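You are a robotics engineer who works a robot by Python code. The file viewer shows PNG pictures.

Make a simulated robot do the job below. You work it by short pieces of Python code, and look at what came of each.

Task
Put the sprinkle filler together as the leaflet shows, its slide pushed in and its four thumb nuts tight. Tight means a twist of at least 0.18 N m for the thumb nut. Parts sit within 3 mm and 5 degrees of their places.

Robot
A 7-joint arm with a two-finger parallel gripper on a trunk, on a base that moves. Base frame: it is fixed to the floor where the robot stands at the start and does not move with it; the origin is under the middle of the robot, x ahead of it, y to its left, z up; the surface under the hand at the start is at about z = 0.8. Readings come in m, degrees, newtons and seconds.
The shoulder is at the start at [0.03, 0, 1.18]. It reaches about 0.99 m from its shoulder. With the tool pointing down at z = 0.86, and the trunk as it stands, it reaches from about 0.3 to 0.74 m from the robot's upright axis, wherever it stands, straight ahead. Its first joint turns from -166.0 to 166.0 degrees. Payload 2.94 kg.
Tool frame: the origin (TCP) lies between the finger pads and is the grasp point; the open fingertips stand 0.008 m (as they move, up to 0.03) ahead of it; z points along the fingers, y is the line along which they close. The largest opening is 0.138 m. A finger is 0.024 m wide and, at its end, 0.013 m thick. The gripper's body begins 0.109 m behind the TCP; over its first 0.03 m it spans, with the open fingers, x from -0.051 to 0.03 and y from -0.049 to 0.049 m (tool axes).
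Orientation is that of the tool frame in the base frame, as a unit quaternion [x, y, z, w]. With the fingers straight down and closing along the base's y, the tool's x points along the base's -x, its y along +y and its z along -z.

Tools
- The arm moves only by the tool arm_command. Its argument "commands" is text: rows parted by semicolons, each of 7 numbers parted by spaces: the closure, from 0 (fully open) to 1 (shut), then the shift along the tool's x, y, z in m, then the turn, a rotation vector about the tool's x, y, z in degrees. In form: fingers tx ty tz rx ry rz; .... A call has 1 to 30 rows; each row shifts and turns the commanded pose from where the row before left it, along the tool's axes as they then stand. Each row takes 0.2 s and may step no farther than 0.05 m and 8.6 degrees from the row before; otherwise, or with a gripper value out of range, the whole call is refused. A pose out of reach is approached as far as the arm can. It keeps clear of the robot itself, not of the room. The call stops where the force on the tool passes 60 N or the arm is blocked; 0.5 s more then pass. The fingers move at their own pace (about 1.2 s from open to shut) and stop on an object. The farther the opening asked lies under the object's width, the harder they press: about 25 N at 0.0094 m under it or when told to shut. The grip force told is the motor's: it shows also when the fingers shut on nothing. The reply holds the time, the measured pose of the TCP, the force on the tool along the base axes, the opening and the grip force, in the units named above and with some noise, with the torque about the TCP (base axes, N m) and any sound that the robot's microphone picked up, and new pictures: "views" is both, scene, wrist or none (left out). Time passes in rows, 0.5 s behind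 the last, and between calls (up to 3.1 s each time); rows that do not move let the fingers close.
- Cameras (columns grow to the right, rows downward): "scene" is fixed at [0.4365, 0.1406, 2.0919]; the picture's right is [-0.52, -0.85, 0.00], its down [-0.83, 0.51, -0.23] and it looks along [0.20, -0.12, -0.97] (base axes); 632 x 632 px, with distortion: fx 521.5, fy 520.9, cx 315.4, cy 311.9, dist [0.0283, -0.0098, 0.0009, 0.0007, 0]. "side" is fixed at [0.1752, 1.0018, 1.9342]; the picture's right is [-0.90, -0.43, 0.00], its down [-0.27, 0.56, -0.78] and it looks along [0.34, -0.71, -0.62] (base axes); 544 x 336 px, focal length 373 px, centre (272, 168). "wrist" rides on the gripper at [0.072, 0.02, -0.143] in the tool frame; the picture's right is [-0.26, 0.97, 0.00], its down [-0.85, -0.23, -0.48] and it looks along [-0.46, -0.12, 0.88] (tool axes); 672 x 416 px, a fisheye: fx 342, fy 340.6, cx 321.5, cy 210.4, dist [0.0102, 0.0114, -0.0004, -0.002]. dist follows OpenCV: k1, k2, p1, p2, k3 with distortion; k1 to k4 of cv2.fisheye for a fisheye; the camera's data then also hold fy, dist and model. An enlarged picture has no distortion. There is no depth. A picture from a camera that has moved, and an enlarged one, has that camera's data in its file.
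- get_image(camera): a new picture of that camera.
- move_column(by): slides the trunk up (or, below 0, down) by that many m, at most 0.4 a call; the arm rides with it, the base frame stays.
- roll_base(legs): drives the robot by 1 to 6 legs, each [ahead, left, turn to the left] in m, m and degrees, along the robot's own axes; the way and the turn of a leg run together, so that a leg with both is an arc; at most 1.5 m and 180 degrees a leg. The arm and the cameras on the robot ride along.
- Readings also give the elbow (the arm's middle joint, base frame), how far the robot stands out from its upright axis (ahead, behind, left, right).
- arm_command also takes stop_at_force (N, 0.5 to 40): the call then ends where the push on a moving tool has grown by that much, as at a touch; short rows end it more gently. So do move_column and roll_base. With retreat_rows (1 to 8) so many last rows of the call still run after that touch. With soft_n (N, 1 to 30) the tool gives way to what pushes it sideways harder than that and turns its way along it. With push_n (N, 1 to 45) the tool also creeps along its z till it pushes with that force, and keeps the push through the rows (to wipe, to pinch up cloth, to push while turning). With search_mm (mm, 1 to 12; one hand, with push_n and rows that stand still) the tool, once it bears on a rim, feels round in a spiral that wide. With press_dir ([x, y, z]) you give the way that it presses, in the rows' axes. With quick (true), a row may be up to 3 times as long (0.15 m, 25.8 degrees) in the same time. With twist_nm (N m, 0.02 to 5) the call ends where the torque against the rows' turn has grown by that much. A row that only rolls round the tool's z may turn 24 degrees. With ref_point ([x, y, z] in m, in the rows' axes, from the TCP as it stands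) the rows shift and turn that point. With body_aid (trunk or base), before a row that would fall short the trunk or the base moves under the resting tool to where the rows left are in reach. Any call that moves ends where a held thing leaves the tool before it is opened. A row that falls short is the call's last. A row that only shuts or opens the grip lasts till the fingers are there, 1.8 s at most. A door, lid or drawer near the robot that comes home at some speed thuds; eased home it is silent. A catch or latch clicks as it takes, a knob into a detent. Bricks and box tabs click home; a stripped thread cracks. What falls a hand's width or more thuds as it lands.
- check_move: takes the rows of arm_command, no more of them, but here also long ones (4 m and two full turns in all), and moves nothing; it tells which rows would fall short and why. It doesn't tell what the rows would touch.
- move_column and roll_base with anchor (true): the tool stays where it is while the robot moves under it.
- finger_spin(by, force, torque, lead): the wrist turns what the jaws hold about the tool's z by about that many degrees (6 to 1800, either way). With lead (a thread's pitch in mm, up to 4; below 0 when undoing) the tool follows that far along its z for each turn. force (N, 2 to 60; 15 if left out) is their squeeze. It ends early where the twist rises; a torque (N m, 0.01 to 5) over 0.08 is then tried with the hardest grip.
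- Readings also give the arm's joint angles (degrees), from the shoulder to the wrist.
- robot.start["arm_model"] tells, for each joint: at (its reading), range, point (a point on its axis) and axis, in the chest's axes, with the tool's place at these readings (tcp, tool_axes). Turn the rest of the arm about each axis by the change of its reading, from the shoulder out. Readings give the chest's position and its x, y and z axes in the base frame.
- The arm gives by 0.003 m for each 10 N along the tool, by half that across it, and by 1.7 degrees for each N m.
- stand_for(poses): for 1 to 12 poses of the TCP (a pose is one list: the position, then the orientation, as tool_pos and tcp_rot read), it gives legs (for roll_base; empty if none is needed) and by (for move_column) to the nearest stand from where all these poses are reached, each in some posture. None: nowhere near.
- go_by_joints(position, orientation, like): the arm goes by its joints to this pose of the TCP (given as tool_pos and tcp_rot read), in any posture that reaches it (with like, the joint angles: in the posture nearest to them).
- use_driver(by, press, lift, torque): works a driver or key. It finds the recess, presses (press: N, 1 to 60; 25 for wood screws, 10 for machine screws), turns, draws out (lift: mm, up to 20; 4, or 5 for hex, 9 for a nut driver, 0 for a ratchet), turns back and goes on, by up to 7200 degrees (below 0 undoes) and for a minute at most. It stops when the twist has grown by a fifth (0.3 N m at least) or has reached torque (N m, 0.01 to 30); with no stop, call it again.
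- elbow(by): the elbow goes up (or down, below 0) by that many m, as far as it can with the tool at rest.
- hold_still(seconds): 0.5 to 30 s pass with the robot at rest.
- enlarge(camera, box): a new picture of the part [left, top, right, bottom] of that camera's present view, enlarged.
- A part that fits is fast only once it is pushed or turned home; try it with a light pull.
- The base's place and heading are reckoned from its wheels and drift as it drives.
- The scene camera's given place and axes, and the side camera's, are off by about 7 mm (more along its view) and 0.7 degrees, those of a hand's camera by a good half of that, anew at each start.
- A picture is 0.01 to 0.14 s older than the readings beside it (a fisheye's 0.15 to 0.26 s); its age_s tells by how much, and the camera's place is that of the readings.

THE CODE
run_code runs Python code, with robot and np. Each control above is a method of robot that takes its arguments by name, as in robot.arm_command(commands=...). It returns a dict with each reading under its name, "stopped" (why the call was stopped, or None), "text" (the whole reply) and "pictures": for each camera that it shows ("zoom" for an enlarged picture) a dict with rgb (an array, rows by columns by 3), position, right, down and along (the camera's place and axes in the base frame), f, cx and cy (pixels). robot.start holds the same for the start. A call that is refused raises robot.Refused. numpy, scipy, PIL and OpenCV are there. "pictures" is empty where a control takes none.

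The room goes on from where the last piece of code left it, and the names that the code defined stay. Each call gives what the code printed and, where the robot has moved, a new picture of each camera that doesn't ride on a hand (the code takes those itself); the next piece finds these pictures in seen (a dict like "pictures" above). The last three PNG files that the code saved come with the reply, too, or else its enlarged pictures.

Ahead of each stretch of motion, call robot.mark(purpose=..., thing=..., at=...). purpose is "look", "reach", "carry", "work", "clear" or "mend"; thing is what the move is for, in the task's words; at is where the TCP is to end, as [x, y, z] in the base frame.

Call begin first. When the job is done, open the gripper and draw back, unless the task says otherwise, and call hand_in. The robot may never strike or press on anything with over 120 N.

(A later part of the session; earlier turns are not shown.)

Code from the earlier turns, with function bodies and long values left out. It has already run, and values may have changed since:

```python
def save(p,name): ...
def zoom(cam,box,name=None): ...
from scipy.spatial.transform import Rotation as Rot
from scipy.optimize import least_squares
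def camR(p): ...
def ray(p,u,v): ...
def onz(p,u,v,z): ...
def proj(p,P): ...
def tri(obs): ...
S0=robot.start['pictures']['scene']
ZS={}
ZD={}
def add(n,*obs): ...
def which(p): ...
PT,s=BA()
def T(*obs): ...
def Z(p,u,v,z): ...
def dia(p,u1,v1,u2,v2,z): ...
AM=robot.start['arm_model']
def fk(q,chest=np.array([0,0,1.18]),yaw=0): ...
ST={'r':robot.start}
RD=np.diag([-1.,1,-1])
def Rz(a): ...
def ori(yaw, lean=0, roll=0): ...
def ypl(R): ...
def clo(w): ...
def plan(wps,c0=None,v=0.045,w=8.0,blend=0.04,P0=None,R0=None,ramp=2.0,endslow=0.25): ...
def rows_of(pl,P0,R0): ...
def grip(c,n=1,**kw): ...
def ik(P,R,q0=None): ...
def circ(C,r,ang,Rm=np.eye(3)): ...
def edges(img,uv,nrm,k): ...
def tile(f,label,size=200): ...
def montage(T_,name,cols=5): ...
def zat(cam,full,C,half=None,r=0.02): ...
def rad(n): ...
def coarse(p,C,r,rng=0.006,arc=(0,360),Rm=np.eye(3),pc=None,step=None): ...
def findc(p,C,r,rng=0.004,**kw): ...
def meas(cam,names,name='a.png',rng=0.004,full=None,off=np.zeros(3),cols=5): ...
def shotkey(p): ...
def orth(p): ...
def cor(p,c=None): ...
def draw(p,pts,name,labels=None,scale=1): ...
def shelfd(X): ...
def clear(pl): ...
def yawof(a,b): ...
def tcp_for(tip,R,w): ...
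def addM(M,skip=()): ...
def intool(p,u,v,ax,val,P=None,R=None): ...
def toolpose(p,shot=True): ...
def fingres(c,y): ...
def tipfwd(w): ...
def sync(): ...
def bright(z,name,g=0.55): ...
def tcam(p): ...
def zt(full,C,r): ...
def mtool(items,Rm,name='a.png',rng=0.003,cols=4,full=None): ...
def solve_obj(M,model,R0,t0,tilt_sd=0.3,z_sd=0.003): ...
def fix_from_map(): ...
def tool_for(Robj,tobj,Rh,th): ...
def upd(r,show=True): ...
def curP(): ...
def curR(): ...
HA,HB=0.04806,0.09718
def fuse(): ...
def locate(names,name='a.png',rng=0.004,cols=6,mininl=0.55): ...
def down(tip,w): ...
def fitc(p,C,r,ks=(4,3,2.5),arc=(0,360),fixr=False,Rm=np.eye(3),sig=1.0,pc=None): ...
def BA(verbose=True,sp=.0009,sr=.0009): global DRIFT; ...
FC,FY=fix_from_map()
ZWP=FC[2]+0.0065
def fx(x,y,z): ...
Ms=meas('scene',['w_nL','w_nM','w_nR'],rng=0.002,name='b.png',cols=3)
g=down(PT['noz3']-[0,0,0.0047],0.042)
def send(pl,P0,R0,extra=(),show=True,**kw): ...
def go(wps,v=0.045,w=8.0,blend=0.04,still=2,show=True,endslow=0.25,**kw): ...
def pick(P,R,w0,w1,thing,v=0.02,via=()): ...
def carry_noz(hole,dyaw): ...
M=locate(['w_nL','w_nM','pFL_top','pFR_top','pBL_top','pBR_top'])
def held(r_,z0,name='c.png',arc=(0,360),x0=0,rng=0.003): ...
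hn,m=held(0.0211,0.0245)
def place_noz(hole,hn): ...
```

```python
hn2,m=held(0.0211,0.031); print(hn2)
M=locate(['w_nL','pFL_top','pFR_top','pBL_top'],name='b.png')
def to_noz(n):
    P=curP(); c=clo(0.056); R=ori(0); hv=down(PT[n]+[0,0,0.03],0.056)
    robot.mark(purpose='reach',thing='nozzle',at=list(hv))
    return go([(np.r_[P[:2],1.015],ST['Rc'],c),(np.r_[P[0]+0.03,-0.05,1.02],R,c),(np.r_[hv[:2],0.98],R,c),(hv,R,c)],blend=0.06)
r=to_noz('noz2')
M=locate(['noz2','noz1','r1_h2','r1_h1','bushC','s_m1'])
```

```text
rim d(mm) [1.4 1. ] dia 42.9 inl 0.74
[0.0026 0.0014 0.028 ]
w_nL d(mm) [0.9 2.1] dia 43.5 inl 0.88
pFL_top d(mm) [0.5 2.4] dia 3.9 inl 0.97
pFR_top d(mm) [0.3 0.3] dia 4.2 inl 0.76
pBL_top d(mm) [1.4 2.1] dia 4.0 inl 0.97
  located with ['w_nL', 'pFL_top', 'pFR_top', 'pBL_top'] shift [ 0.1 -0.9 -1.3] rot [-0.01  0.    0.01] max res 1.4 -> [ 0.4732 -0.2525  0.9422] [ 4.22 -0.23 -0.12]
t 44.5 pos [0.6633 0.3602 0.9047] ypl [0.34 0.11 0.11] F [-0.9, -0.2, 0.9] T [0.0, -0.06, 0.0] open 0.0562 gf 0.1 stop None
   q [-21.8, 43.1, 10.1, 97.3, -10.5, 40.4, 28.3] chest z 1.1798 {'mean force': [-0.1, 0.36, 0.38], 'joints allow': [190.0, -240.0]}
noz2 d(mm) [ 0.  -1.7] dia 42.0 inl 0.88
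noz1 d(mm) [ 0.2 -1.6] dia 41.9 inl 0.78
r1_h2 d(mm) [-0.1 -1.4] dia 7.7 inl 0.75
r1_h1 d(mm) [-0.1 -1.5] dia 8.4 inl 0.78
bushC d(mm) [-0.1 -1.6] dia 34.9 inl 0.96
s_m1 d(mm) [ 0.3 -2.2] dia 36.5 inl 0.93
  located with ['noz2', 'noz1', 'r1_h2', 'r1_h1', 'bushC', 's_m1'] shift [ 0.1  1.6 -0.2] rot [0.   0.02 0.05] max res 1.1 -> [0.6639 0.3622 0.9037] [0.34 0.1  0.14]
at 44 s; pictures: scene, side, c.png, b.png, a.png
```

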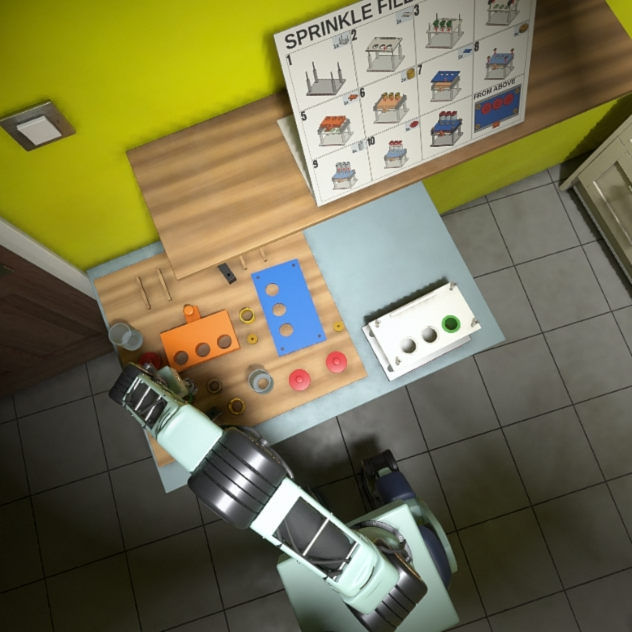

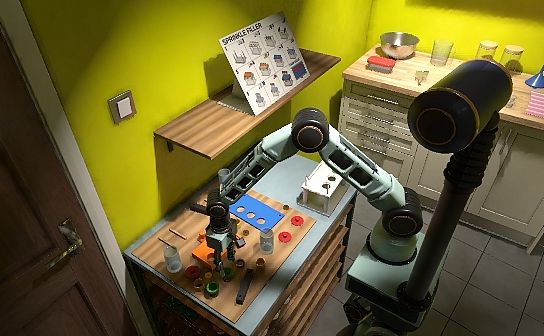

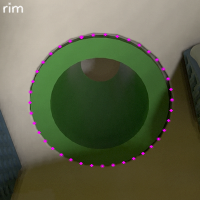

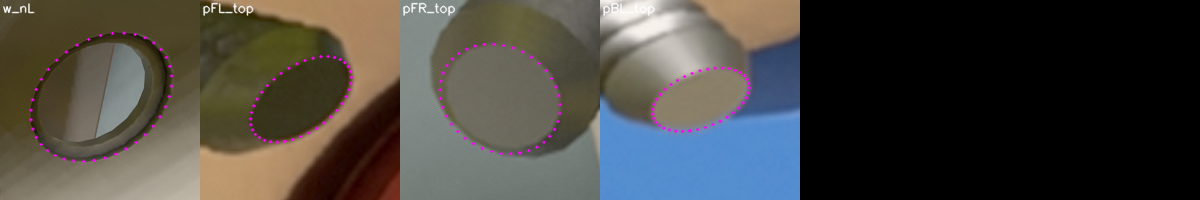

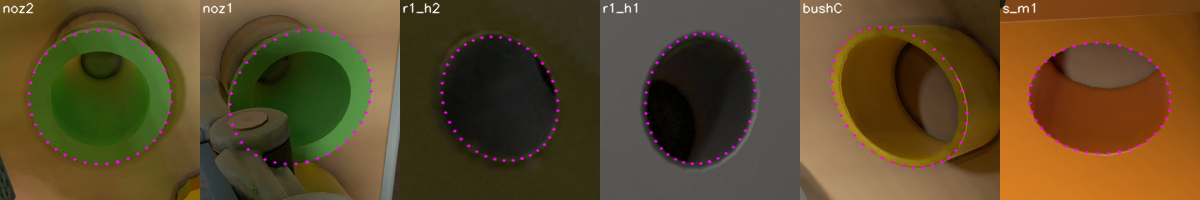

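```python
ZWP=0.9108
for n in('w_nL','w_nM','w_nR'):
    PT[n]=Z(Ms[n]['p'],*Ms[n]['uv'],ZWP)
g=down(PT['noz2']-[0,0,0.0047],0.042)
r=pick(g,ori(0),0.056,0.025,'nozzle')
assert 0.039<r['opening']<0.044
r=carry_noz('w_nM',0)
M=locate(['w_nL','pFL_top','pFR_top','pBL_top','pBR_top'])
hn,m=held(0.0211,0.0245); print(hn,m['C'],'offset',curP()+curR()@hn-PT['w_nM'])
```

```text
t 46.6 pos [0.6651 0.3586 0.8706] ypl [-0.11  0.11  0.23] F [0.8, 0.5, 0.3] T [-0.01, -0.02, -0.01] open 0.041 gf 25.3 stop None
   q [-21.3, 46.9, 10.3, 96.8, -12.2, 37.3, 29.9] chest z 1.1796 {'mean force': [0.04, 0.09, 0.2], 'joints allow': [190.0, -240.0]}
t 51.1 pos [ 0.477  -0.1981  0.9774] ypl [-5.85  0.11  0.12] F [-0.1, -1.1, 0.1] T [0.0, 0.0, 0.0] open 0.041 gf 25.1 stop None
   q [39.5, 30.0, -4.1, 105.4, 3.0, 44.7, -47.9] chest z 1.1796 {'mean force': [0.1, -0.24, -0.34], 'joints allow': [270.0, -170.0]}
w_nL d(mm) [-0.3  0.4] dia 42.5 inl 0.68
pFL_top d(mm) [0.2 1.1] dia 3.9 inl 1.00
pFR_top d(mm) [-0.1  0.1] dia 4.0 inl 0.96
pBL_top d(mm) [0.9 0.9] dia 4.0 inl 0.86
pBR_top d(mm) [2.7 3.1] dia 4.2 inl 0.61
  located with ['w_nL', 'pFL_top', 'pFR_top', 'pBL_top', 'pBR_top'] shift [-0.1 -0.7 -0.6] rot [ 0.01 -0.01 -0.04] max res 9.7 -> [ 0.4777 -0.1984  0.9771] [-5.86  0.09  0.15]
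rim d(mm) [0.4 0.4] dia 42.3 inl 0.64
[0.0006 0.0004 0.0241] [0.0004 0.0004 0.0245] offset [ 0.0004 -0.0011  0.0422]
at 51 s; pictures: scene, side, a.png, c.png
```

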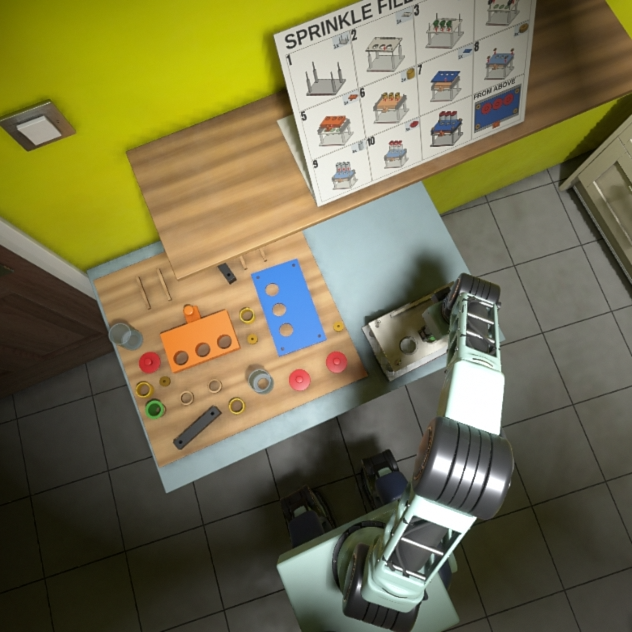

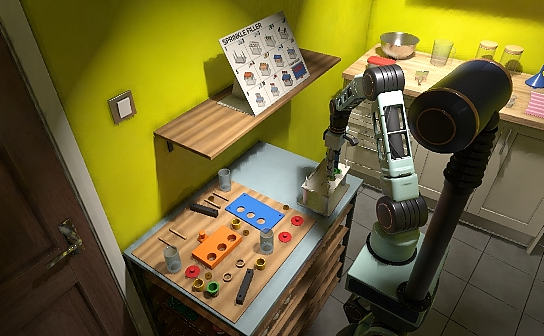

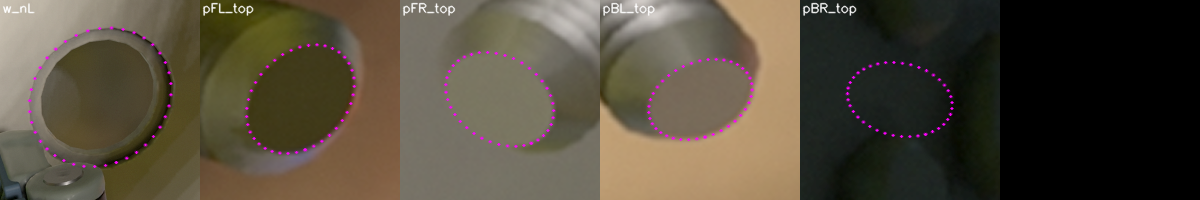

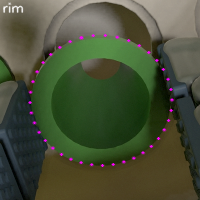

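```python
def locate(names,name='a.png',rng=0.004,cols=6,mininl=0.6,quiet=False):
    full=fuse(); P0,R0=ST['est']
    items={n:(R0.T@(PT[n]-P0),rad(n)) for n in names}
    M=mtool(items,R0.T,name=name,rng=rng,cols=cols,full=full)
    good=[n for n in names if M[n]['inl']>=mininl and abs(M[n]['r']-rad(n))<0.0005]
    def f(x):
        P=P0+x[:3]; R=Rot.from_rotvec(x[3:]).as_matrix()@R0; r=[]
        for n in good:
            e=R.T@(PT[n]-P)-M[n]['o']; r+=list(np.cross(e,M[n]['d'])/(0.00015+0.0005*np.linalg.norm(e)))
        return np.r_[r,x[:3]/0.001,x[3:]/0.0012]
    while True:
        s=least_squares(f,np.zeros(6),x_scale=1e-3,loss='soft_l1',f_scale=1.5); x=s.x
        e=np.linalg.norm(s.fun[:-6].reshape(-1,3),axis=1)
        if len(good)>1 and e.max()>3.5: good.pop(int(e.argmax()))
        else: break
    ST['est']=(P0+x[:3],Rot.from_rotvec(x[3:]).as_matrix()@R0)
    print('  located with',good,'shift',(x[:3]*1000).round(1),'rot',np.degrees(x[3:]).round(2),'res',e.round(1),'->',curP(),ypl(curR()).round(2))
    return M
M=locate(['w_nL','pFL_top','pFR_top','pBL_top'],name=None)
hn[1]=0.0001
place_noz('w_nM',hn)
bright(zoom('wrist',[150,130,420,290]),'b.png')
r=to_noz('noz1')
M=locate(['noz1','r1_h2','r1_h1','bushC','bushB','nutC'])
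```

```text
w_nL d(mm) [-0.3  0.4] dia 42.5 inl 0.71
pFL_top d(mm) [0.2 1.1] dia 3.9 inl 1.00
pFR_top d(mm) [-0.1  0.1] dia 4.0 inl 0.96
pBL_top d(mm) [0.9 0.9] dia 4.0 inl 0.86
  located with ['w_nL', 'pFL_top', 'pFR_top', 'pBL_top'] shift [ 0.2 -0.5 -0.8] rot [-0.02 -0.    0.02] res [1.7 0.7 0.5 0.9] -> [ 0.478  -0.1982  0.977 ] [-5.8   0.09  0.12]
t 53.3 pos [ 0.4777 -0.1958  0.9419] ypl [-5.84 -0.01  0.11] F [-0.9, -0.7, 0.3] T [0.01, -0.01, 0.0] open 0.041 gf 24.5 stop None
   q [39.6, 33.5, -3.8, 106.6, 3.4, 40.1, -48.1] chest z 1.1796 {'joints allow': [270.0, -170.0]}
[ 0.4773 -0.1969  0.9407]
t 54.3 pos [ 0.4777 -0.1958  0.9418] ypl [-5.84 -0.01  0.11] F [0.1, -0.3, 0.5] T [-0.01, -0.01, 0.01] open 0.0562 gf 0.1 stop None
   q [39.6, 33.5, -3.8, 106.6, 3.4, 40.1, -48.1] chest z 1.1796 {'mean force': [0.0, 0.0, 0.13], 'joints allow': [270.0, -170.0]}
t 58.8 pos [0.6764 0.4324 0.9044] ypl [-0.11  0.11  0.11] F [0.4, -0.1, 0.1] T [-0.02, 0.02, 0.03] open 0.0562 gf 0.1 stop None
   q [-28.8, 47.9, 10.2, 87.3, -10.3, 45.7, 34.5] chest z 1.1797 {'mean force': [0.36, 0.27, -0.19], 'joints allow': [180.0, -240.0]}
noz1 d(mm) [ 0.6 -1.1] dia 42.4 inl 0.56
r1_h2 d(mm) [ 1.1 -0.9] dia 8.0 inl 0.76
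r1_h1 d(mm) [ 1.2 -1.2] dia 8.7 inl 0.76
bushC d(mm) [ 1.3 -0.4] dia 35.0 inl 0.93
bushB d(mm) [ 0.9 -1.4] dia 34.8 inl 0.90
nutC d(mm) [ 1.1 -1.3] dia 6.8 inl 0.92
  located with ['r1_h2', 'r1_h1', 'bushC', 'bushB', 'nutC'] shift [-1.2  1.3  0.5] rot [-0.01  0.03  0.02] res [0.4 0.1 0.9 0.5 0.6] -> [0.6753 0.4346 0.9048] [-0.15  0.03  0.08]
at 59 s; pictures: scene, side, b.png, a.png
```

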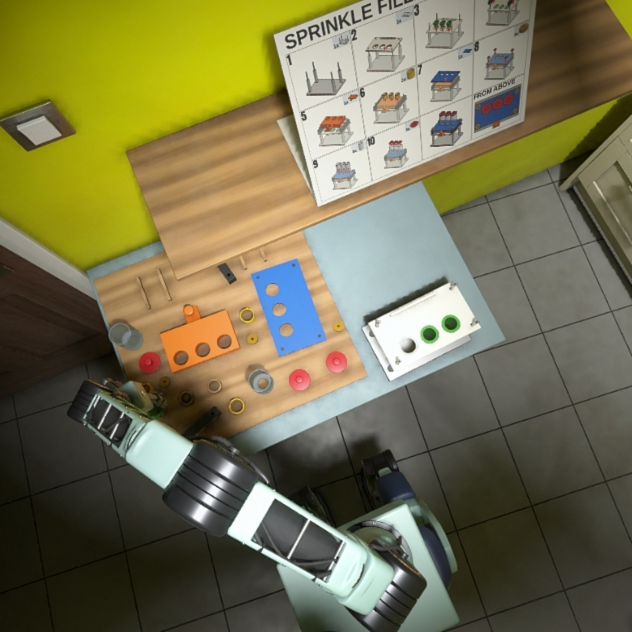

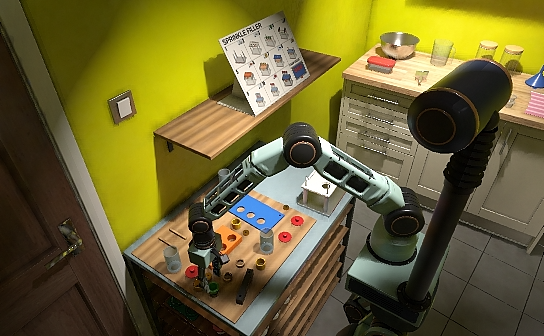

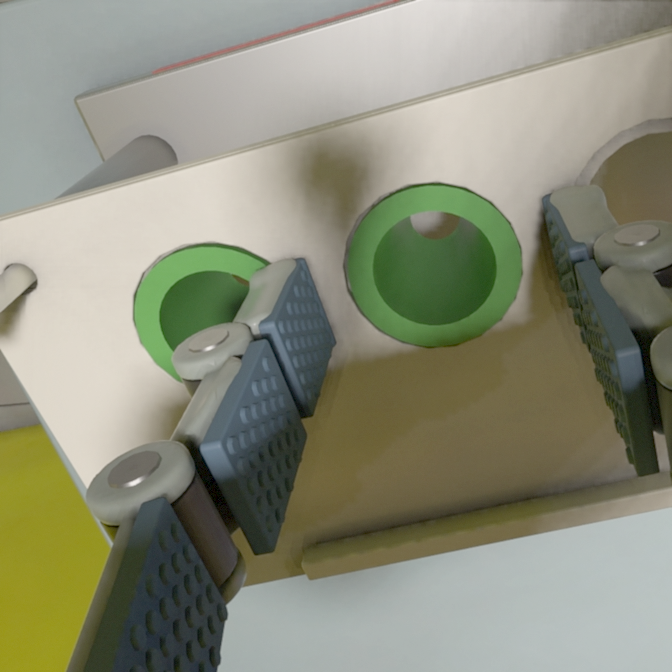

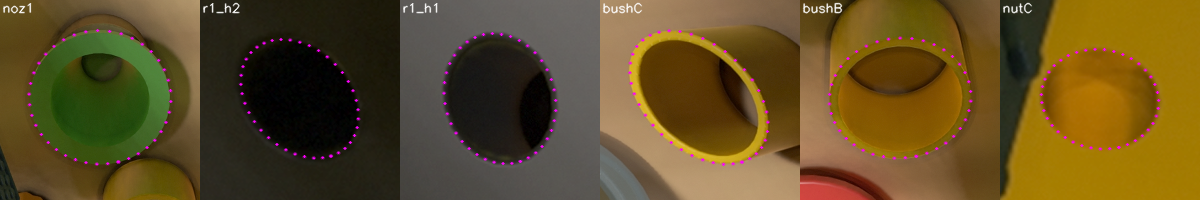

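```python
g=down(PT['noz1']-[0,0,0.0047],0.042)
r=pick(g,ori(0),0.056,0.025,'nozzle')
assert 0.039<r['opening']<0.044
r=carry_noz('w_nL',-10)
M=locate(['pFL_top','pFR_top','pBL_top','b_h3','b_h4','b_m3'])
hn,m=held(0.0211,0.0245); print(hn,m['C'],'offset',curP()+curR()@hn-PT['w_nL'])
```

```text
t 61.0 pos [0.6781 0.4278 0.8692] ypl [0.34 0.   0.23] F [0.2, -0.1, 0.7] T [0.02, -0.01, 0.01] open 0.0409 gf 25.3 stop None
   q [-28.7, 51.6, 9.6, 87.0, -10.9, 42.3, 33.9] chest z 1.1797 {'mean force': [0.03, -0.05, 0.07], 'joints allow': [180.0, -240.0]}
t 65.5 pos [ 0.4813 -0.1438  0.9773] ypl [-15.51  -0.1   -0.13] F [0.4, 0.2, -0.5] T [0.02, 0.02, 0.0] open 0.0409 gf 25.0 stop None
   q [30.6, 25.4, -8.5, 113.6, 5.2, 41.4, -35.2] chest z 1.1797 {'mean force': [0.02, -0.2, -0.54], 'joints allow': [250.0, -190.0]}
pFL_top d(mm) [-0.4 -0. ] dia 4.0 inl 1.00
pFR_top d(mm) [-0.7  0. ] dia 4.0 inl 0.94
pBL_top d(mm) [2.2 1. ] dia 4.7 inl 0.53
b_h3 d(mm) [-0.7 -0.7] dia 8.1 inl 1.00
b_h4 d(mm) [-0.7 -1.1] dia 7.9 inl 1.00
b_m3 d(mm) [-0.9 -0.9] dia 34.3 inl 1.00
  located with ['pFL_top', 'pFR_top', 'b_h3', 'b_h4', 'b_m3'] shift [0.4 0.2 0.4] rot [ 0.05 -0.02  0.05] res [0.6 0.4 0.1 0.4 0.3] -> [ 0.4816 -0.1432  0.9786] [-15.44  -0.12  -0.05]
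rim d(mm) [ 0.2 -0.1] dia 42.1 inl 0.85
[ 0.0001 -0.0001  0.0248] [ 0.0002 -0.0001  0.0245] offset [-0.0007 -0.0016  0.043 ]
at 66 s; pictures: scene, side, a.png, c.png
```

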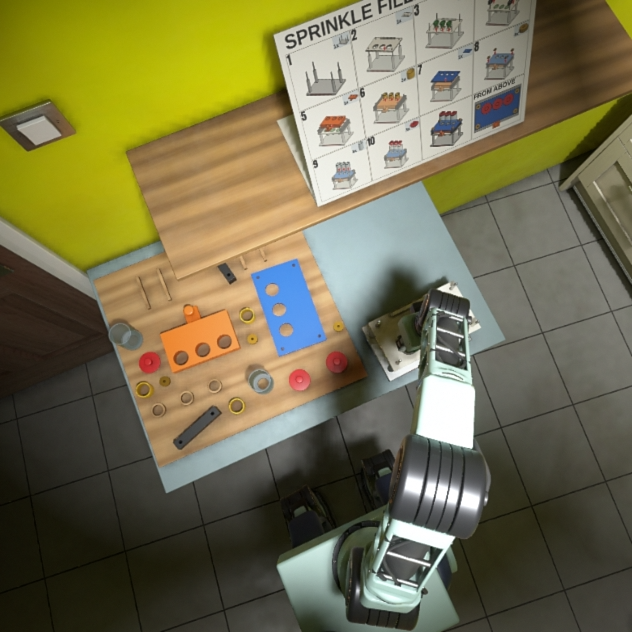

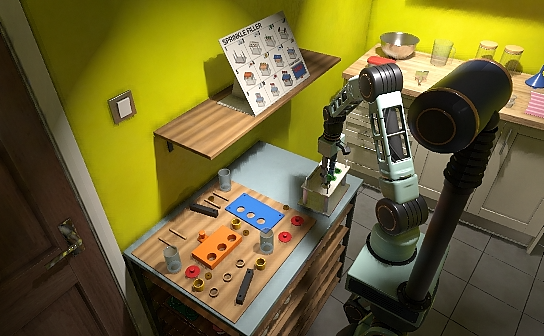

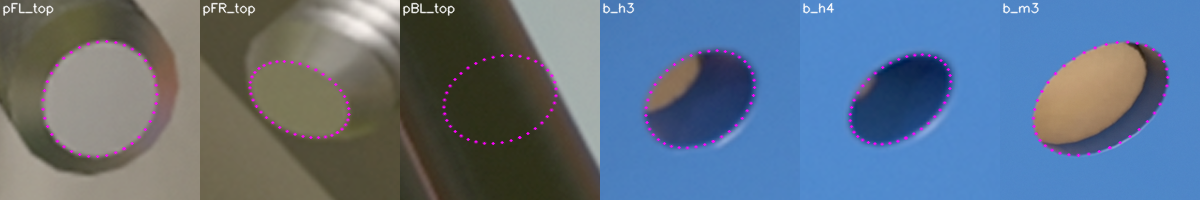

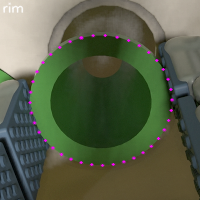

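```python
place_noz('w_nL',hn)
bright(zoom('wrist',[100,130,420,300]),'b.png')
def azim(a,b): d=PT[a]-PT[b]; return np.degrees(np.arctan2(d[1],d[0]))
y1=azim('r1_h2','r1_h1'); cr=(PT['r1_h1']+PT['r1_h2'])/2; print(y1,cr)
P=curP(); R=ori(y1); hv=down(cr+[0,0,0.03],0.04); c=clo(0.042)
robot.mark(purpose='reach',thing='rail',at=list(hv))
r=go([(np.r_[P[:2],1.015],ST['Rc'],clo(0.056)),(np.r_[P[0]+0.02,0.0,1.02],ori(-35),c),(np.r_[hv[:2],0.97],R,c),(hv,R,c)],blend=0.06)
M=locate(['r1_h2','r1_h1','bushC','bushB','nutC','s_m1'])
```

```text
t 68.4 pos [ 0.4837 -0.1416  0.9426] ypl [-15.63  -0.11  -0.02] F [-1.4, -0.9, 1.0] T [0.02, -0.02, 0.01] open 0.0409 gf 24.9 stop stopped in row 10: the force on the tool changed by as much as was asked; the commanded pose now lies on the row's line, as far along as the tool got
   q [31.0, 29.6, -7.7, 114.3, 6.1, 36.5, -35.6] chest z 1.1797 {'joints allow': [250.0, -190.0], 'stopped in r': "the force on the tool changed by as much as was asked; the commanded pose now lies on the row's line, as far along as the tool got"}
[ 0.4823 -0.1416  0.9407]
t 69.5 pos [ 0.4837 -0.1415  0.9426] ypl [-15.63  -0.11  -0.02] F [0.0, 0.5, 0.2] T [-0.01, -0.02, -0.01] open 0.0561 gf 0.1 stop None
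   q [31.0, 29.6, -7.7, 114.3, 6.1, 36.5, -35.6] chest z 1.1797 {'mean force': [-0.03, 0.03, 0.32], 'joints allow': [250.0, -190.0]}
-79.79915799584589 [0.5902 0.3698 0.8354]
t 73.4 pos [0.5884 0.3691 0.8954] ypl [-79.77  -0.07   0.09] F [0.5, 0.2, 0.0] T [0.01, -0.02, 0.01] open 0.0414 gf 0.0 stop None
   q [-36.2, 36.7, -3.1, 111.7, 3.6, 31.6, 101.8] chest z 1.1797 {'mean force': [0.02, -0.33, -0.03], 'joints allow': [120.0, -330.0]}
r1_h2 d(mm) [-0.3 -0.1] dia 8.2 inl 0.90
r1_h1 d(mm) [-0.  -0.4] dia 7.9 inl 0.97
bushC d(mm) [-0.2  0.4] dia 34.9 inl 0.97
bushB d(mm) [-0.4 -0.6] dia 34.9 inl 0.93
nutC d(mm) [-0.3 -0.5] dia 6.7 inl 1.00
s_m1 d(mm) [-0.7 -0.7] dia 36.3 inl 0.89
  located with ['r1_h2', 'r1_h1', 'bushC', 'bushB', 'nutC', 's_m1'] shift [0.2 0.5 0.6] rot [-0.01  0.02  0.06] res [0.4 0.2 1.  0.1 0.4 1.1] -> [0.5892 0.3702 0.8965] [-79.74  -0.06  -0.03]
at 73 s; pictures: scene, side, b.png, a.png
```

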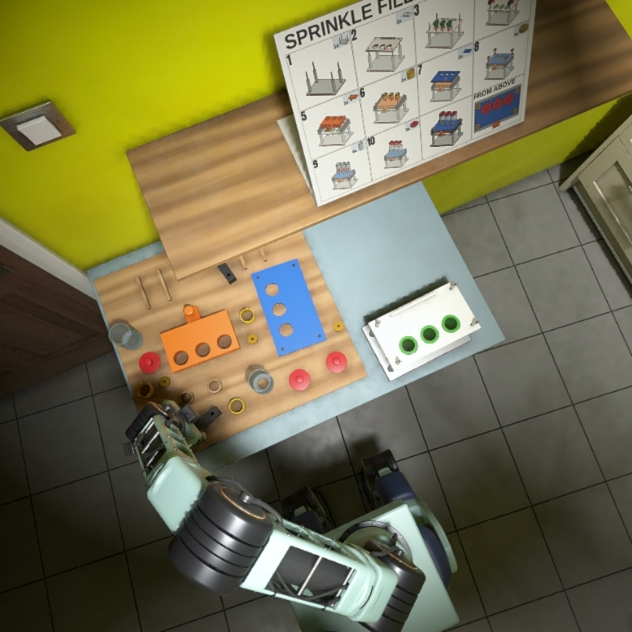

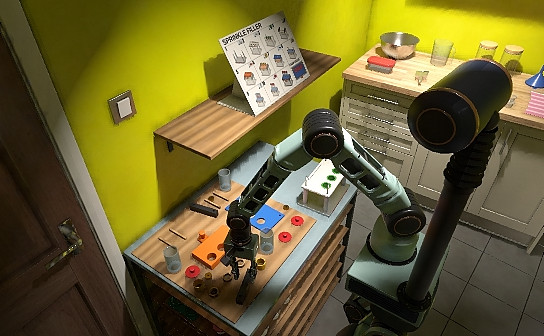

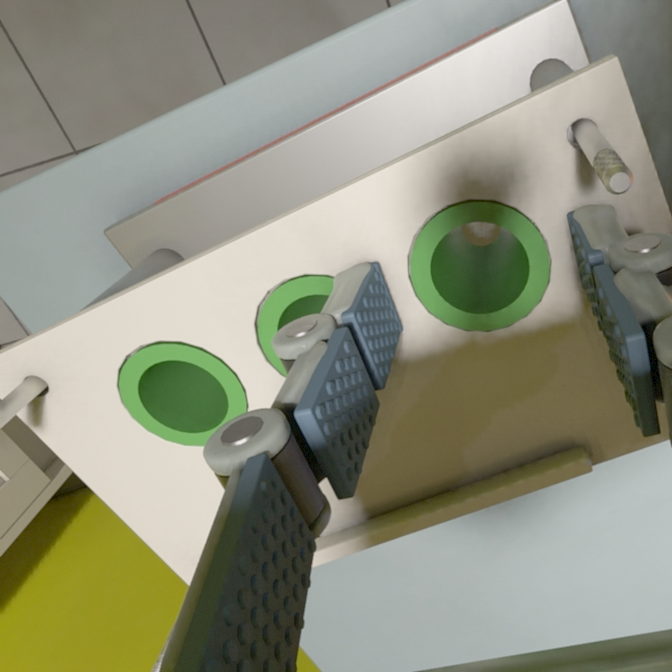

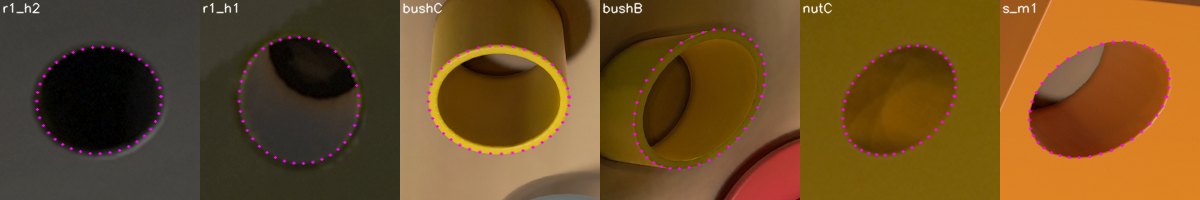

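```python
g=down(cr-[0,0,0.018],0.022)
r=pick(g,ori(y1),0.042,0.005,'rail')
assert 0.018<r['opening']<0.025
c=ST['c']; P=curP(); R=ori(FY); cL=(PT['pFL_top']+PT['pBL_top'])/2
hv=down(cL+[0,0,0.009+0.0275-0.018],0.022)
robot.mark(purpose='carry',thing='rail',at=list(hv))
r=go([(np.r_[P[:2],0.98],ST['Rc'],c),(np.r_[hv[0]+0.01,hv[1]+0.10,1.03],R,c),(np.r_[hv[:2],1.03],R,c),(hv,R,c)],blend=0.06)
save(robot.get_image(camera='wrist')['pictures']['wrist'],'b.png')
M=locate(['pFR_top','pBR_top','b_h3','b_h4','b_m3','nutA'])
RM={'F':[-HA,0,0],'B':[HA,0,0]}
Mr=mtool({n:(RD@np.array(RM[n])+[0,0,0.012],.004) for n in RM},RD,name='c.png',rng=0.003,cols=2)
Rr,tr=solve_obj(Mr,RM,RD,np.array([0,0,0.012]),z_sd=0.001); print(tr)
```

```text
t 75.9 pos [0.5906 0.3693 0.8471] ypl [-79.77  -0.16   0.01] F [-0.4, -0.1, -0.6] T [-0.01, -0.03, -0.02] open 0.0221 gf 24.8 stop None
   q [-35.8, 43.3, -2.7, 110.6, 4.4, 26.2, 101.1] chest z 1.1797 {'mean force': [-0.23, 0.19, -0.18], 'joints allow': [120.0, -330.0]}
t 79.8 pos [ 0.5112 -0.1031  1.0099] ypl [-5.62  0.11  0.01] F [-0.5, 0.1, -0.8] T [-0.01, 0.02, -0.01] open 0.0221 gf 24.6 stop None
   q [24.9, 21.3, -7.6, 113.6, 4.0, 45.3, -37.6] chest z 1.1797 {'mean force': [-0.22, -0.05, -1.64], 'joints allow': [260.0, -190.0]}
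pFR_top d(mm) [-0.6 -0.8] dia 4.0 inl 0.93
pBR_top d(mm) [-0.1 -0.8] dia 4.1 inl 0.92
b_h3 d(mm) [-0.4 -0.1] dia 8.1 inl 1.00
b_h4 d(mm) [-0.7 -0.4] dia 8.1 inl 1.00
b_m3 d(mm) [-0.6 -0.3] dia 34.3 inl 1.00
nutA d(mm) [-0.3  0.1] dia 6.3 inl 0.65
  located with ['pFR_top', 'pBR_top', 'b_h3', 'b_h4', 'b_m3', 'nutA'] shift [ 0.5  0.1 -0.3] rot [ 0.04 -0.02 -0.01] res [0.4 0.5 0.2 0.8 0.4 0.9] -> [ 0.5118 -0.1023  1.01  ] [-5.67  0.14  0.11]
F d(mm) [0.8 0.2] dia 8.7 inl 1.00
B d(mm) [ 0.8 -0.1] dia 7.8 inl 0.78
  solve: shift mm [0.74 0.09 0.11] rot deg [-0.   -0.01 -0.16] res mm 0.0
[-0.0007  0.0001  0.0119]
at 80 s; pictures: scene, side, b.png, a.png, c.png
```

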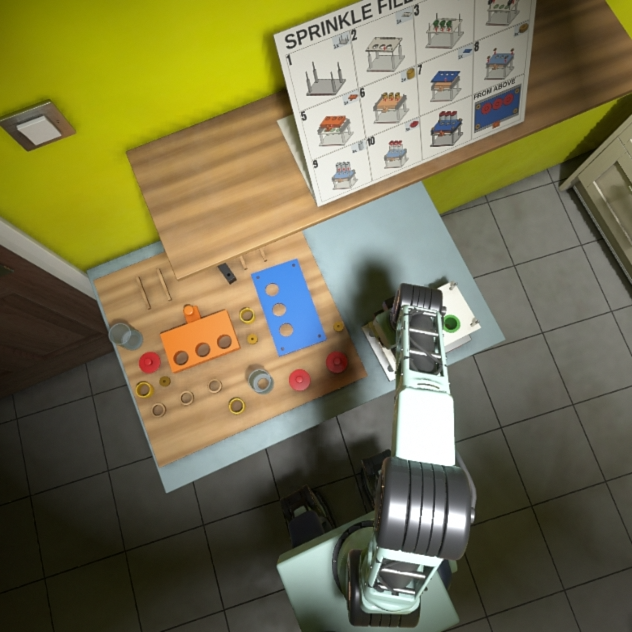

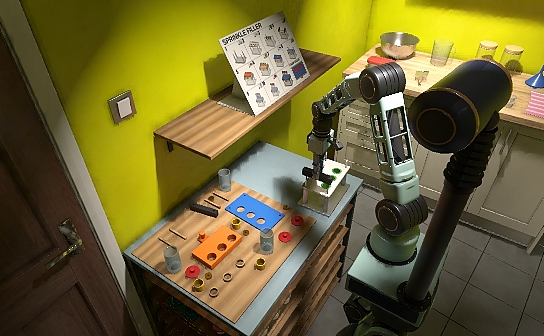

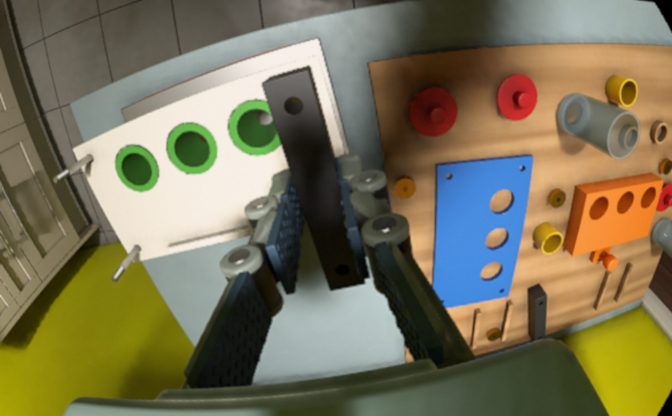

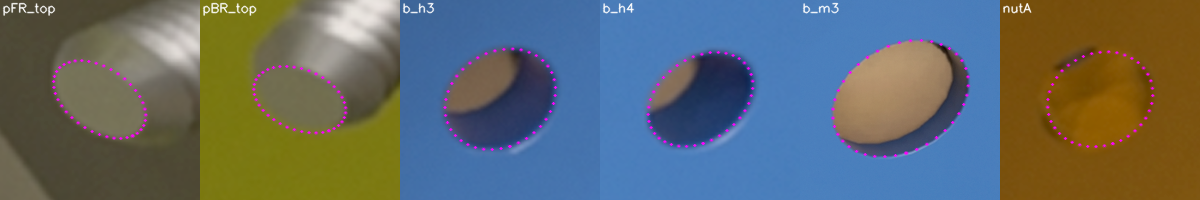

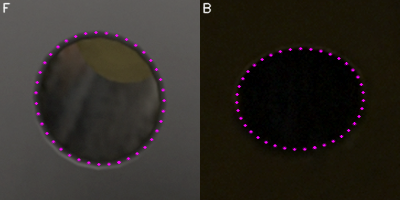

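```python
def insert(Robj,seat,Rh,th,thing,first=0.003,over=0.0015,force=6,v=0.005,gain=0.7):
    Pb,Rb=tool_for(Robj,seat,Rh,th); P=curP(); c=ST['c']
    d=Rot.from_matrix(Rb@curR().T).as_rotvec(); Rc=Rot.from_rotvec(d*gain).as_matrix()@ST['Rc']
    print('  correction mm',((Pb-P)*1000).round(1),'deg',np.degrees(d).round(2))
    robot.mark(purpose='carry',thing=thing,at=list(Pb))
    r=go([(np.r_[Pb[:2],P[2]-first],Rc,c),(Pb-[0,0,over],Rc,c)],v=v,blend=0.001,still=0,stop_at_force=force,endslow=0.5)
    print('  seat',Pb,'short by mm',round((curP()[2]-Pb[2])*1000,1)); return r,Pb
r,Pb=insert(Rz(FY),np.r_[cL[:2],ZWP+0.0275],Rr,tr,'rail')
save(robot.get_image(camera='wrist')['pictures']['wrist'],'b.png')
```

```text
correction mm [ -1.9   0.7 -59.8] deg [-0.1   0.17  0.18]
t 83.3 pos [ 0.509  -0.1019  0.9514] ypl [-5.73  0.11  0.12] F [0.4, 0.5, 0.2] T [0.01, 0.02, 0.03] open 0.0221 gf 24.9 stop stopped in row 14: the force on the tool changed by as much as was asked; the commanded pose now lies on the row's line, as far along as the tool got
   q [25.7, 27.5, -6.7, 115.9, 5.3, 36.9, -38.8] chest z 1.1797 {'joints allow': [260.0, -190.0], 'stopped in r': "the force on the tool changed by as much as was asked; the commanded pose now lies on the row's line, as far along as the tool got"}
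  seat [ 0.5099 -0.1015  0.9502] short by mm 1.2
at 83 s; pictures: scene, side, b.png
```

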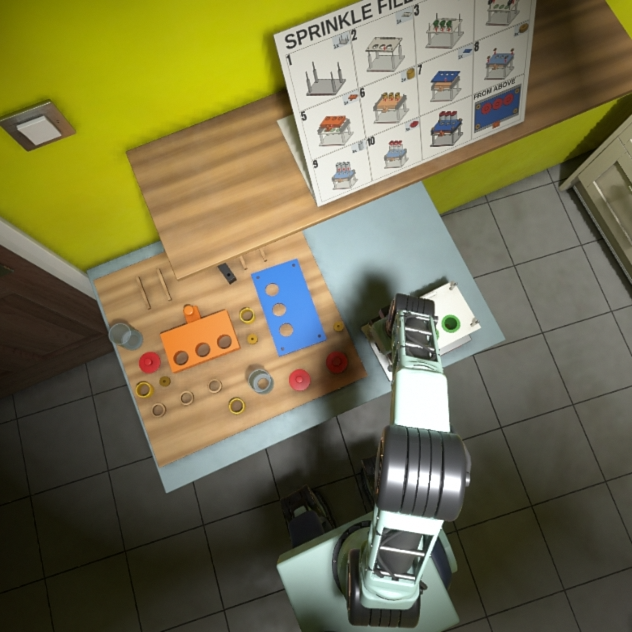

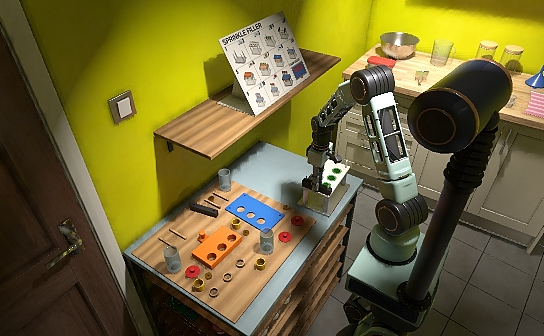

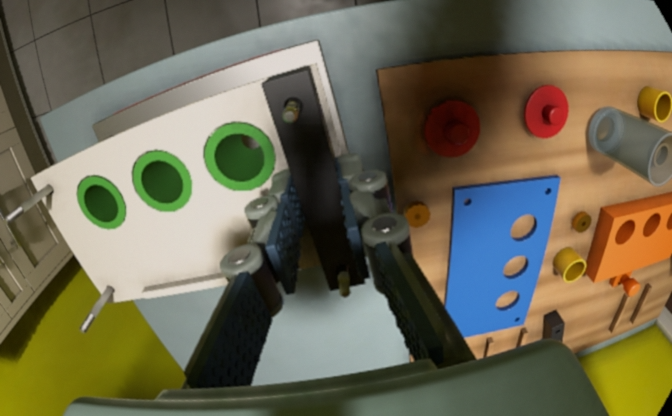

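```python
SH0=T((ZS['g'],229,555),(ZD['h'],319,254))[0]; SH1=Z(S0,600,98,SH0[2]); sy=(SH0-SH1); sy[2]=0; sy/=np.linalg.norm(sy); sx=np.array([sy[1],-sy[0],0]); print(SH0)
y2=azim('r2_h1','r2_h2'); c2=(PT['r2_h1']+PT['r2_h2'])/2; print(y2,c2)
R2=ori(y2,35); g2=tcp_for(c2+Rz(y2)@[0.005,0,-0.0155],R2,0.022); hv=g2-R2[:,2]*0.05
P=curP(); c=clo(0.042)
wps=[(np.r_[P[:2],1.015],ST['Rc'],c),([0.70,0.08,0.985],R2,c),(hv-Rz(y2)@[0.07,0,-0.035],R2,c),(hv,R2,c)]
pl,_,_=plan(wps,blend=0.06); o=clear(pl)
cR=(PT['pFR_top']+PT['pBR_top'])/2; R3=ori(FY,35); hv3=tcp_for(cR+Rz(FY)@[0.005,0,0.009+0.012],R3,0.022)
wps3=[(g2+[-0.01,0,0.02],R2,1),(g2+[-0.12,-0.02,0.085],R2,1),([0.62,-0.12,1.04],R3,1),(hv3+[0,0,0.03],R3,1),(hv3,R3,1)]
pl,_,_=plan(wps3,blend=0.06,P0=g2,R0=R2); o=clear(pl)
```

```text
[0.7865 0.2054 1.1997]
-176.97748766667434 [0.9213 0.1217 0.8354]
min shelf clearance [ 0.182  0.18   0.174  0.161  0.148  0.135  0.122  0.109  0.097  0.086
  0.076  0.066  0.051  0.033  0.015 -0.002 -0.018 -0.034 -0.046 -0.05
 -0.05  -0.05  -0.05  -0.05  -0.052 -0.052 -0.055 -0.055 -0.055 -0.055
 -0.055 -0.055 -0.049 -0.038 -0.034] ik err 215.31 q end [ -8.  87. -21.  11.  17.  95. 172.]
min shelf clearance [-0.012 -0.023 -0.034 -0.043 -0.049 -0.05  -0.051 -0.052 -0.052 -0.055
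 -0.055 -0.055 -0.055 -0.031 -0.002  0.019  0.031  0.048  0.06   0.073
  0.084  0.094  0.105  0.118  0.131  0.146  0.162  0.184  0.207  0.23
  0.252  0.259  0.262] ik err 151.02 q end [  63.   32.    0.  107.   55.   40. -109.]
at 83 s; pictures: none, as the robot has not moved
```

```python
y2=azim('r2_h2','r2_h1'); print(y2)
R2=ori(y2,35); g2=tcp_for(c2+Rz(y2)@[0.005,0,-0.0155],R2,0.022); hv=g2-R2[:,2]*0.05
wps=[(np.r_[P[:2],1.015],ST['Rc'],c),([0.70,0.08,0.985],R2,c),(hv-Rz(y2)@[0.07,0,-0.035],R2,c),(hv,R2,c)]
pl,_,_=plan(wps,blend=0.06); o=clear(pl); print(g2,hv)
wps3=[(g2+[-0.01,0,0.02],R2,1),(g2+[-0.12,-0.02,0.085],R2,1),([0.62,-0.12,1.04],R3,1),(hv3+[0,0,0.03],R3,1),(hv3,R3,1)]
pl,_,_=plan(wps3,blend=0.06,P0=g2,R0=R2); o=clear(pl)
```

```text
3.0225123333256656
min shelf clearance [0.182 0.178 0.171 0.158 0.145 0.133 0.121 0.112 0.096 0.08  0.069 0.044
 0.034 0.03 ] ik err 0.0 q end [   6.   55.   12.   88.  154.   -4. -168.]
[0.9091 0.1211 0.8444] [0.8805 0.1196 0.8854]
min shelf clearance [0.033 0.038 0.052 0.072 0.079 0.085 0.094 0.103 0.11  0.123 0.142 0.162
 0.185 0.207 0.23  0.252 0.259 0.262] ik err 0.0 q end [  63.   32.    0.  107. -125.  -40.   71.]
at 83 s; pictures: none, as the robot has not moved
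```

```python
def ikc(P,R,dz,q0=None):
    ch=np.array([0.1465,0.1795,1.18+dz]); yaw=-8.47
    q0=np.array([0,50,0,90,0,40,0.]) if q0 is None else q0
    def f(q):
        p,r,_=fk(q,ch,yaw); return np.r_[(p-P)*1000,Rot.from_matrix(r.T@R).as_rotvec()*300,(q-q0)*0.0002,q[2]*0.05]
    rg=np.array(AM['range']); s=least_squares(f,q0,bounds=(rg[:,0],rg[:,1])); J=fk(s.x,ch,yaw)[2]
    d=shelfd([J[5]+(J[3]-J[5])*t for t in np.linspace(0,1,30)]).min()
    body=np.array([[x,y,z] for x in (-.051,0,.03) for y in (-.049,0,.049) for z in (-.109,-.145,-.18)])@R.T+P
    return s.x.round(),round(d,3),round(shelfd(body).min(),3),round(np.linalg.norm(s.fun[:6]),1)
h3=Z(ZD['d'],327.5,46,.902); print('hop3',h3,'nutD',PT['nutD'])
for dz in (0,-0.06,-0.10,-0.14):
    print('dz',dz)
    for L in (27,32,38):
        R_=ori(y2,L); print('  rail',L,ikc(tcp_for(c2+[0.005,0,-0.0155],R_,0.022),R_,dz))
    for L in (32,38):
        R_=ori(-8,L); print('  nut',L,ikc(tcp_for(PT['nutD']+[0.045,-0.006,0.005],R_,0.01),R_,dz))
    for L in (35,45):
        R_=ori(-16,L); print('  hop3',L,ikc(tcp_for(h3+[0.005,0,-0.035],R_,0.05),R_,dz))
print('knees',T((ZS['i'],352,262),(ZD['k'],282,262)),'chest corner',T((ZS['i'],247,547),(ZD['k'],319,203)))
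zoom('side',[290,220,450,336],'a.png'); zoom('scene',[260,430,440,610],'b.png')
```

```text
hop3 [ 0.9151 -0.0449  0.902 ] nutD [0.9358 0.0438 0.819 ]
dz 0
  rail 27 (array([ -3.,  64.,   0.,  69.,  12.,  20., -19.]), np.float64(0.062), np.float64(0.15), np.float64(0.0))
  rail 32 (array([ -2.,  63.,   0.,  76.,  26.,  11., -33.]), np.float64(0.081), np.float64(0.155), np.float64(0.0))
  rail 38 (array([ -2.,  62.,   0.,  82., -77.,  -6.,  69.]), np.float64(0.106), np.float64(0.163), np.float64(0.0))
  nut 32 (array([ 2., 72.,  0., 54.,  3., 22., -5.]), np.float64(0.058), np.float64(0.151), np.float64(0.0))
  nut 38 (array([  2.,  70.,   0.,  63.,   8.,  10., -10.]), np.float64(0.077), np.float64(0.159), np.float64(0.0))
  hop3 35 (array([ 8., 60.,  0., 74.,  2., 11., -2.]), np.float64(0.054), np.float64(0.112), np.float64(0.0))
  hop3 45 (array([ 8., 58.,  0., 84., -3., -8.,  3.]), np.float64(0.1), np.float64(0.129), np.float64(0.0))
dz -0.06
  rail 27 (array([ -3.,  58.,   0.,  71.,   9.,  25., -16.]), np.float64(0.067), np.float64(0.15), np.float64(0.0))
  rail 32 (array([ -2.,  56.,   0.,  78.,  18.,  15., -25.]), np.float64(0.086), np.float64(0.155), np.float64(0.0))
  rail 38 (array([ -2.,  55.,   0.,  85.,  61.,   7., -69.]), np.float64(0.111), np.float64(0.163), np.float64(0.0))
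  nut 32 (array([ 2., 66.,  0., 56.,  3., 26., -4.]), np.float64(0.065), np.float64(0.151), np.float64(0.0))
  nut 38 (array([ 2., 63.,  0., 66.,  6., 13., -7.]), np.float64(0.083), np.float64(0.159), np.float64(0.0))
  hop3 35 (array([ 8., 53.,  0., 76.,  1., 16., -2.]), np.float64(0.058), np.float64(0.112), np.float64(0.0))
  hop3 45 (array([ 8., 52.,  0., 86., -9., -3.,  8.]), np.float64(0.103), np.float64(0.129), np.float64(0.0))
dz -0.1
  rail 27 (array([ -3.,  54.,   0.,  71.,   8.,  28., -15.]), np.float64(0.071), np.float64(0.15), np.float64(0.0))
  rail 32 (array([ -2.,  52.,   0.,  78.,  15.,  19., -22.]), np.float64(0.09), np.float64(0.155), np.float64(0.0))
  rail 38 (array([ -2.,  50.,   0.,  85.,  41.,   9., -48.]), np.float64(0.115), np.float64(0.163), np.float64(0.0))
  nut 32 (array([ 2., 62.,  0., 57.,  2., 29., -4.]), np.float64(0.07), np.float64(0.151), np.float64(0.0))
  nut 38 (array([ 2., 59.,  0., 67.,  5., 17., -6.]), np.float64(0.088), np.float64(0.159), np.float64(0.0))
  hop3 35 (array([ 8., 50., -0., 75.,  1., 20., -1.]), np.float64(0.06), np.float64(0.112), np.float64(0.0))
  hop3 45 (array([  8.,  47.,   0.,  87.,  27.,   1., -27.]), np.float64(0.106), np.float64(0.129), np.float64(0.0))
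dz -0.14
  rail 27 (array([ -3.,  51.,   0.,  71.,   7.,  32., -14.]), np.float64(0.075), np.float64(0.15), np.float64(0.0))
  rail 32 (array([ -2.,  48.,   0.,  78.,  12.,  23., -19.]), np.float64(0.093), np.float64(0.155), np.float64(0.0))
  rail 38 (array([ -2.,  46.,   0.,  85.,  28.,  12., -35.]), np.float64(0.118), np.float64(0.163), np.float64(0.0))
  nut 32 (array([ 2., 59.,  0., 56.,  2., 33., -4.]), np.float64(0.076), np.float64(0.151), np.float64(0.0))
  nut 38 (array([ 2., 55.,  0., 67.,  4., 20., -5.]), np.float64(0.093), np.float64(0.159), np.float64(0.0))
  hop3 35 (array([ 8., 46., -0., 74.,  1., 24., -1.]), np.float64(0.062), np.float64(0.112), np.float64(0.0))
  hop3 45 (array([ 8., 43.,  0., 86.,  5.,  5., -6.]), np.float64(0.107), np.float64(0.129), np.float64(0.0))
knees (array([ 0.0952, -0.1174,  0.3907]), array([0.0011, 0.0011])) chest corner (array([0.0867, 0.167 , 0.9722]), array([0.0076, 0.0076]))
at 83 s; pictures: a.png, b.png
```

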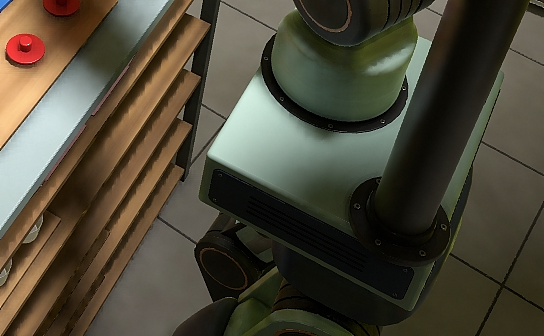

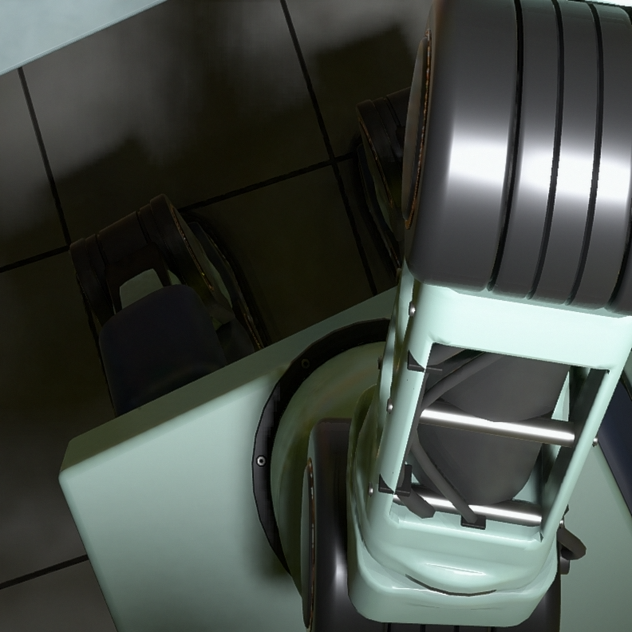

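```python
robot.mark(purpose='clear',thing='rail',at=list(np.r_[P[:2],1.015]))
P=curP(); r=grip(clo(0.042),1)
LR=32; R2=ori(y2,LR); g2=tcp_for(c2+Rz(y2)@[0.005,0,-0.0155],R2,0.022); hv=g2-R2[:,2]*0.05; c=clo(0.042)
robot.mark(purpose='reach',thing='second rail',at=list(hv))
r=go([(np.r_[P[:2],1.02],ST['Rc'],c),([0.715,0.10,1.045],ori(y2,24),c)],blend=0.03,still=0)
r=robot.move_column(by=-0.14); upd(r); print(r['stands out'],r['chest position'],r['elbow'])
wps=[(hv,R2,c)]
pl,_,_=plan(wps); o=clear(pl)
zoom('side',[290,220,450,336],'a.png')
```

```text
t 83.8 pos [ 0.509  -0.1019  0.9514] ypl [-5.73  0.11  0.12] F [0.2, 0.2, -0.1] T [0.04, 0.02, 0.0] open 0.0419 gf 0.1 stop None
   q [25.7, 27.5, -6.7, 115.9, 5.3, 36.9, -38.8] chest z 1.1797 {'mean force': [0.18, -0.23, -0.19], 'joints allow': [260.0, -190.0]}
t 86.2 pos [0.7151 0.1043 1.0429] ypl [ 3.23 23.78 -0.33] F [0.9, 0.8, -0.2] T [0.01, 0.0, -0.02] open 0.0419 gf 0.1 stop None
   q [4.6, 20.1, 3.4, 112.9, 9.3, 24.0, -20.9] chest z 1.1797 {'joints allow': [240.0, -210.0]}
t 88.5 pos [0.7147 0.102  0.9043] ypl [ 3.11 23.89 -0.31] F [-0.2, -0.6, -0.8] T [0.02, 0.01, 0.03] open 0.0419 gf 0.1 stop None
   q [4.8, 20.2, 3.6, 113.0, 9.5, 23.8, -21.2] chest z 1.0413 {}
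[0.602, 0.283, 0.283, 0.283] [0.1482, 0.1792, 1.0413] [0.3309, 0.1412, 1.3658]
min shelf clearance [0.101 0.077 0.05  0.027 0.017 0.015] ik err 0.0 q end [ -2.  41.  -0.  85.  13.  24. -19.]
at 88 s; pictures: scene, side, a.png
```

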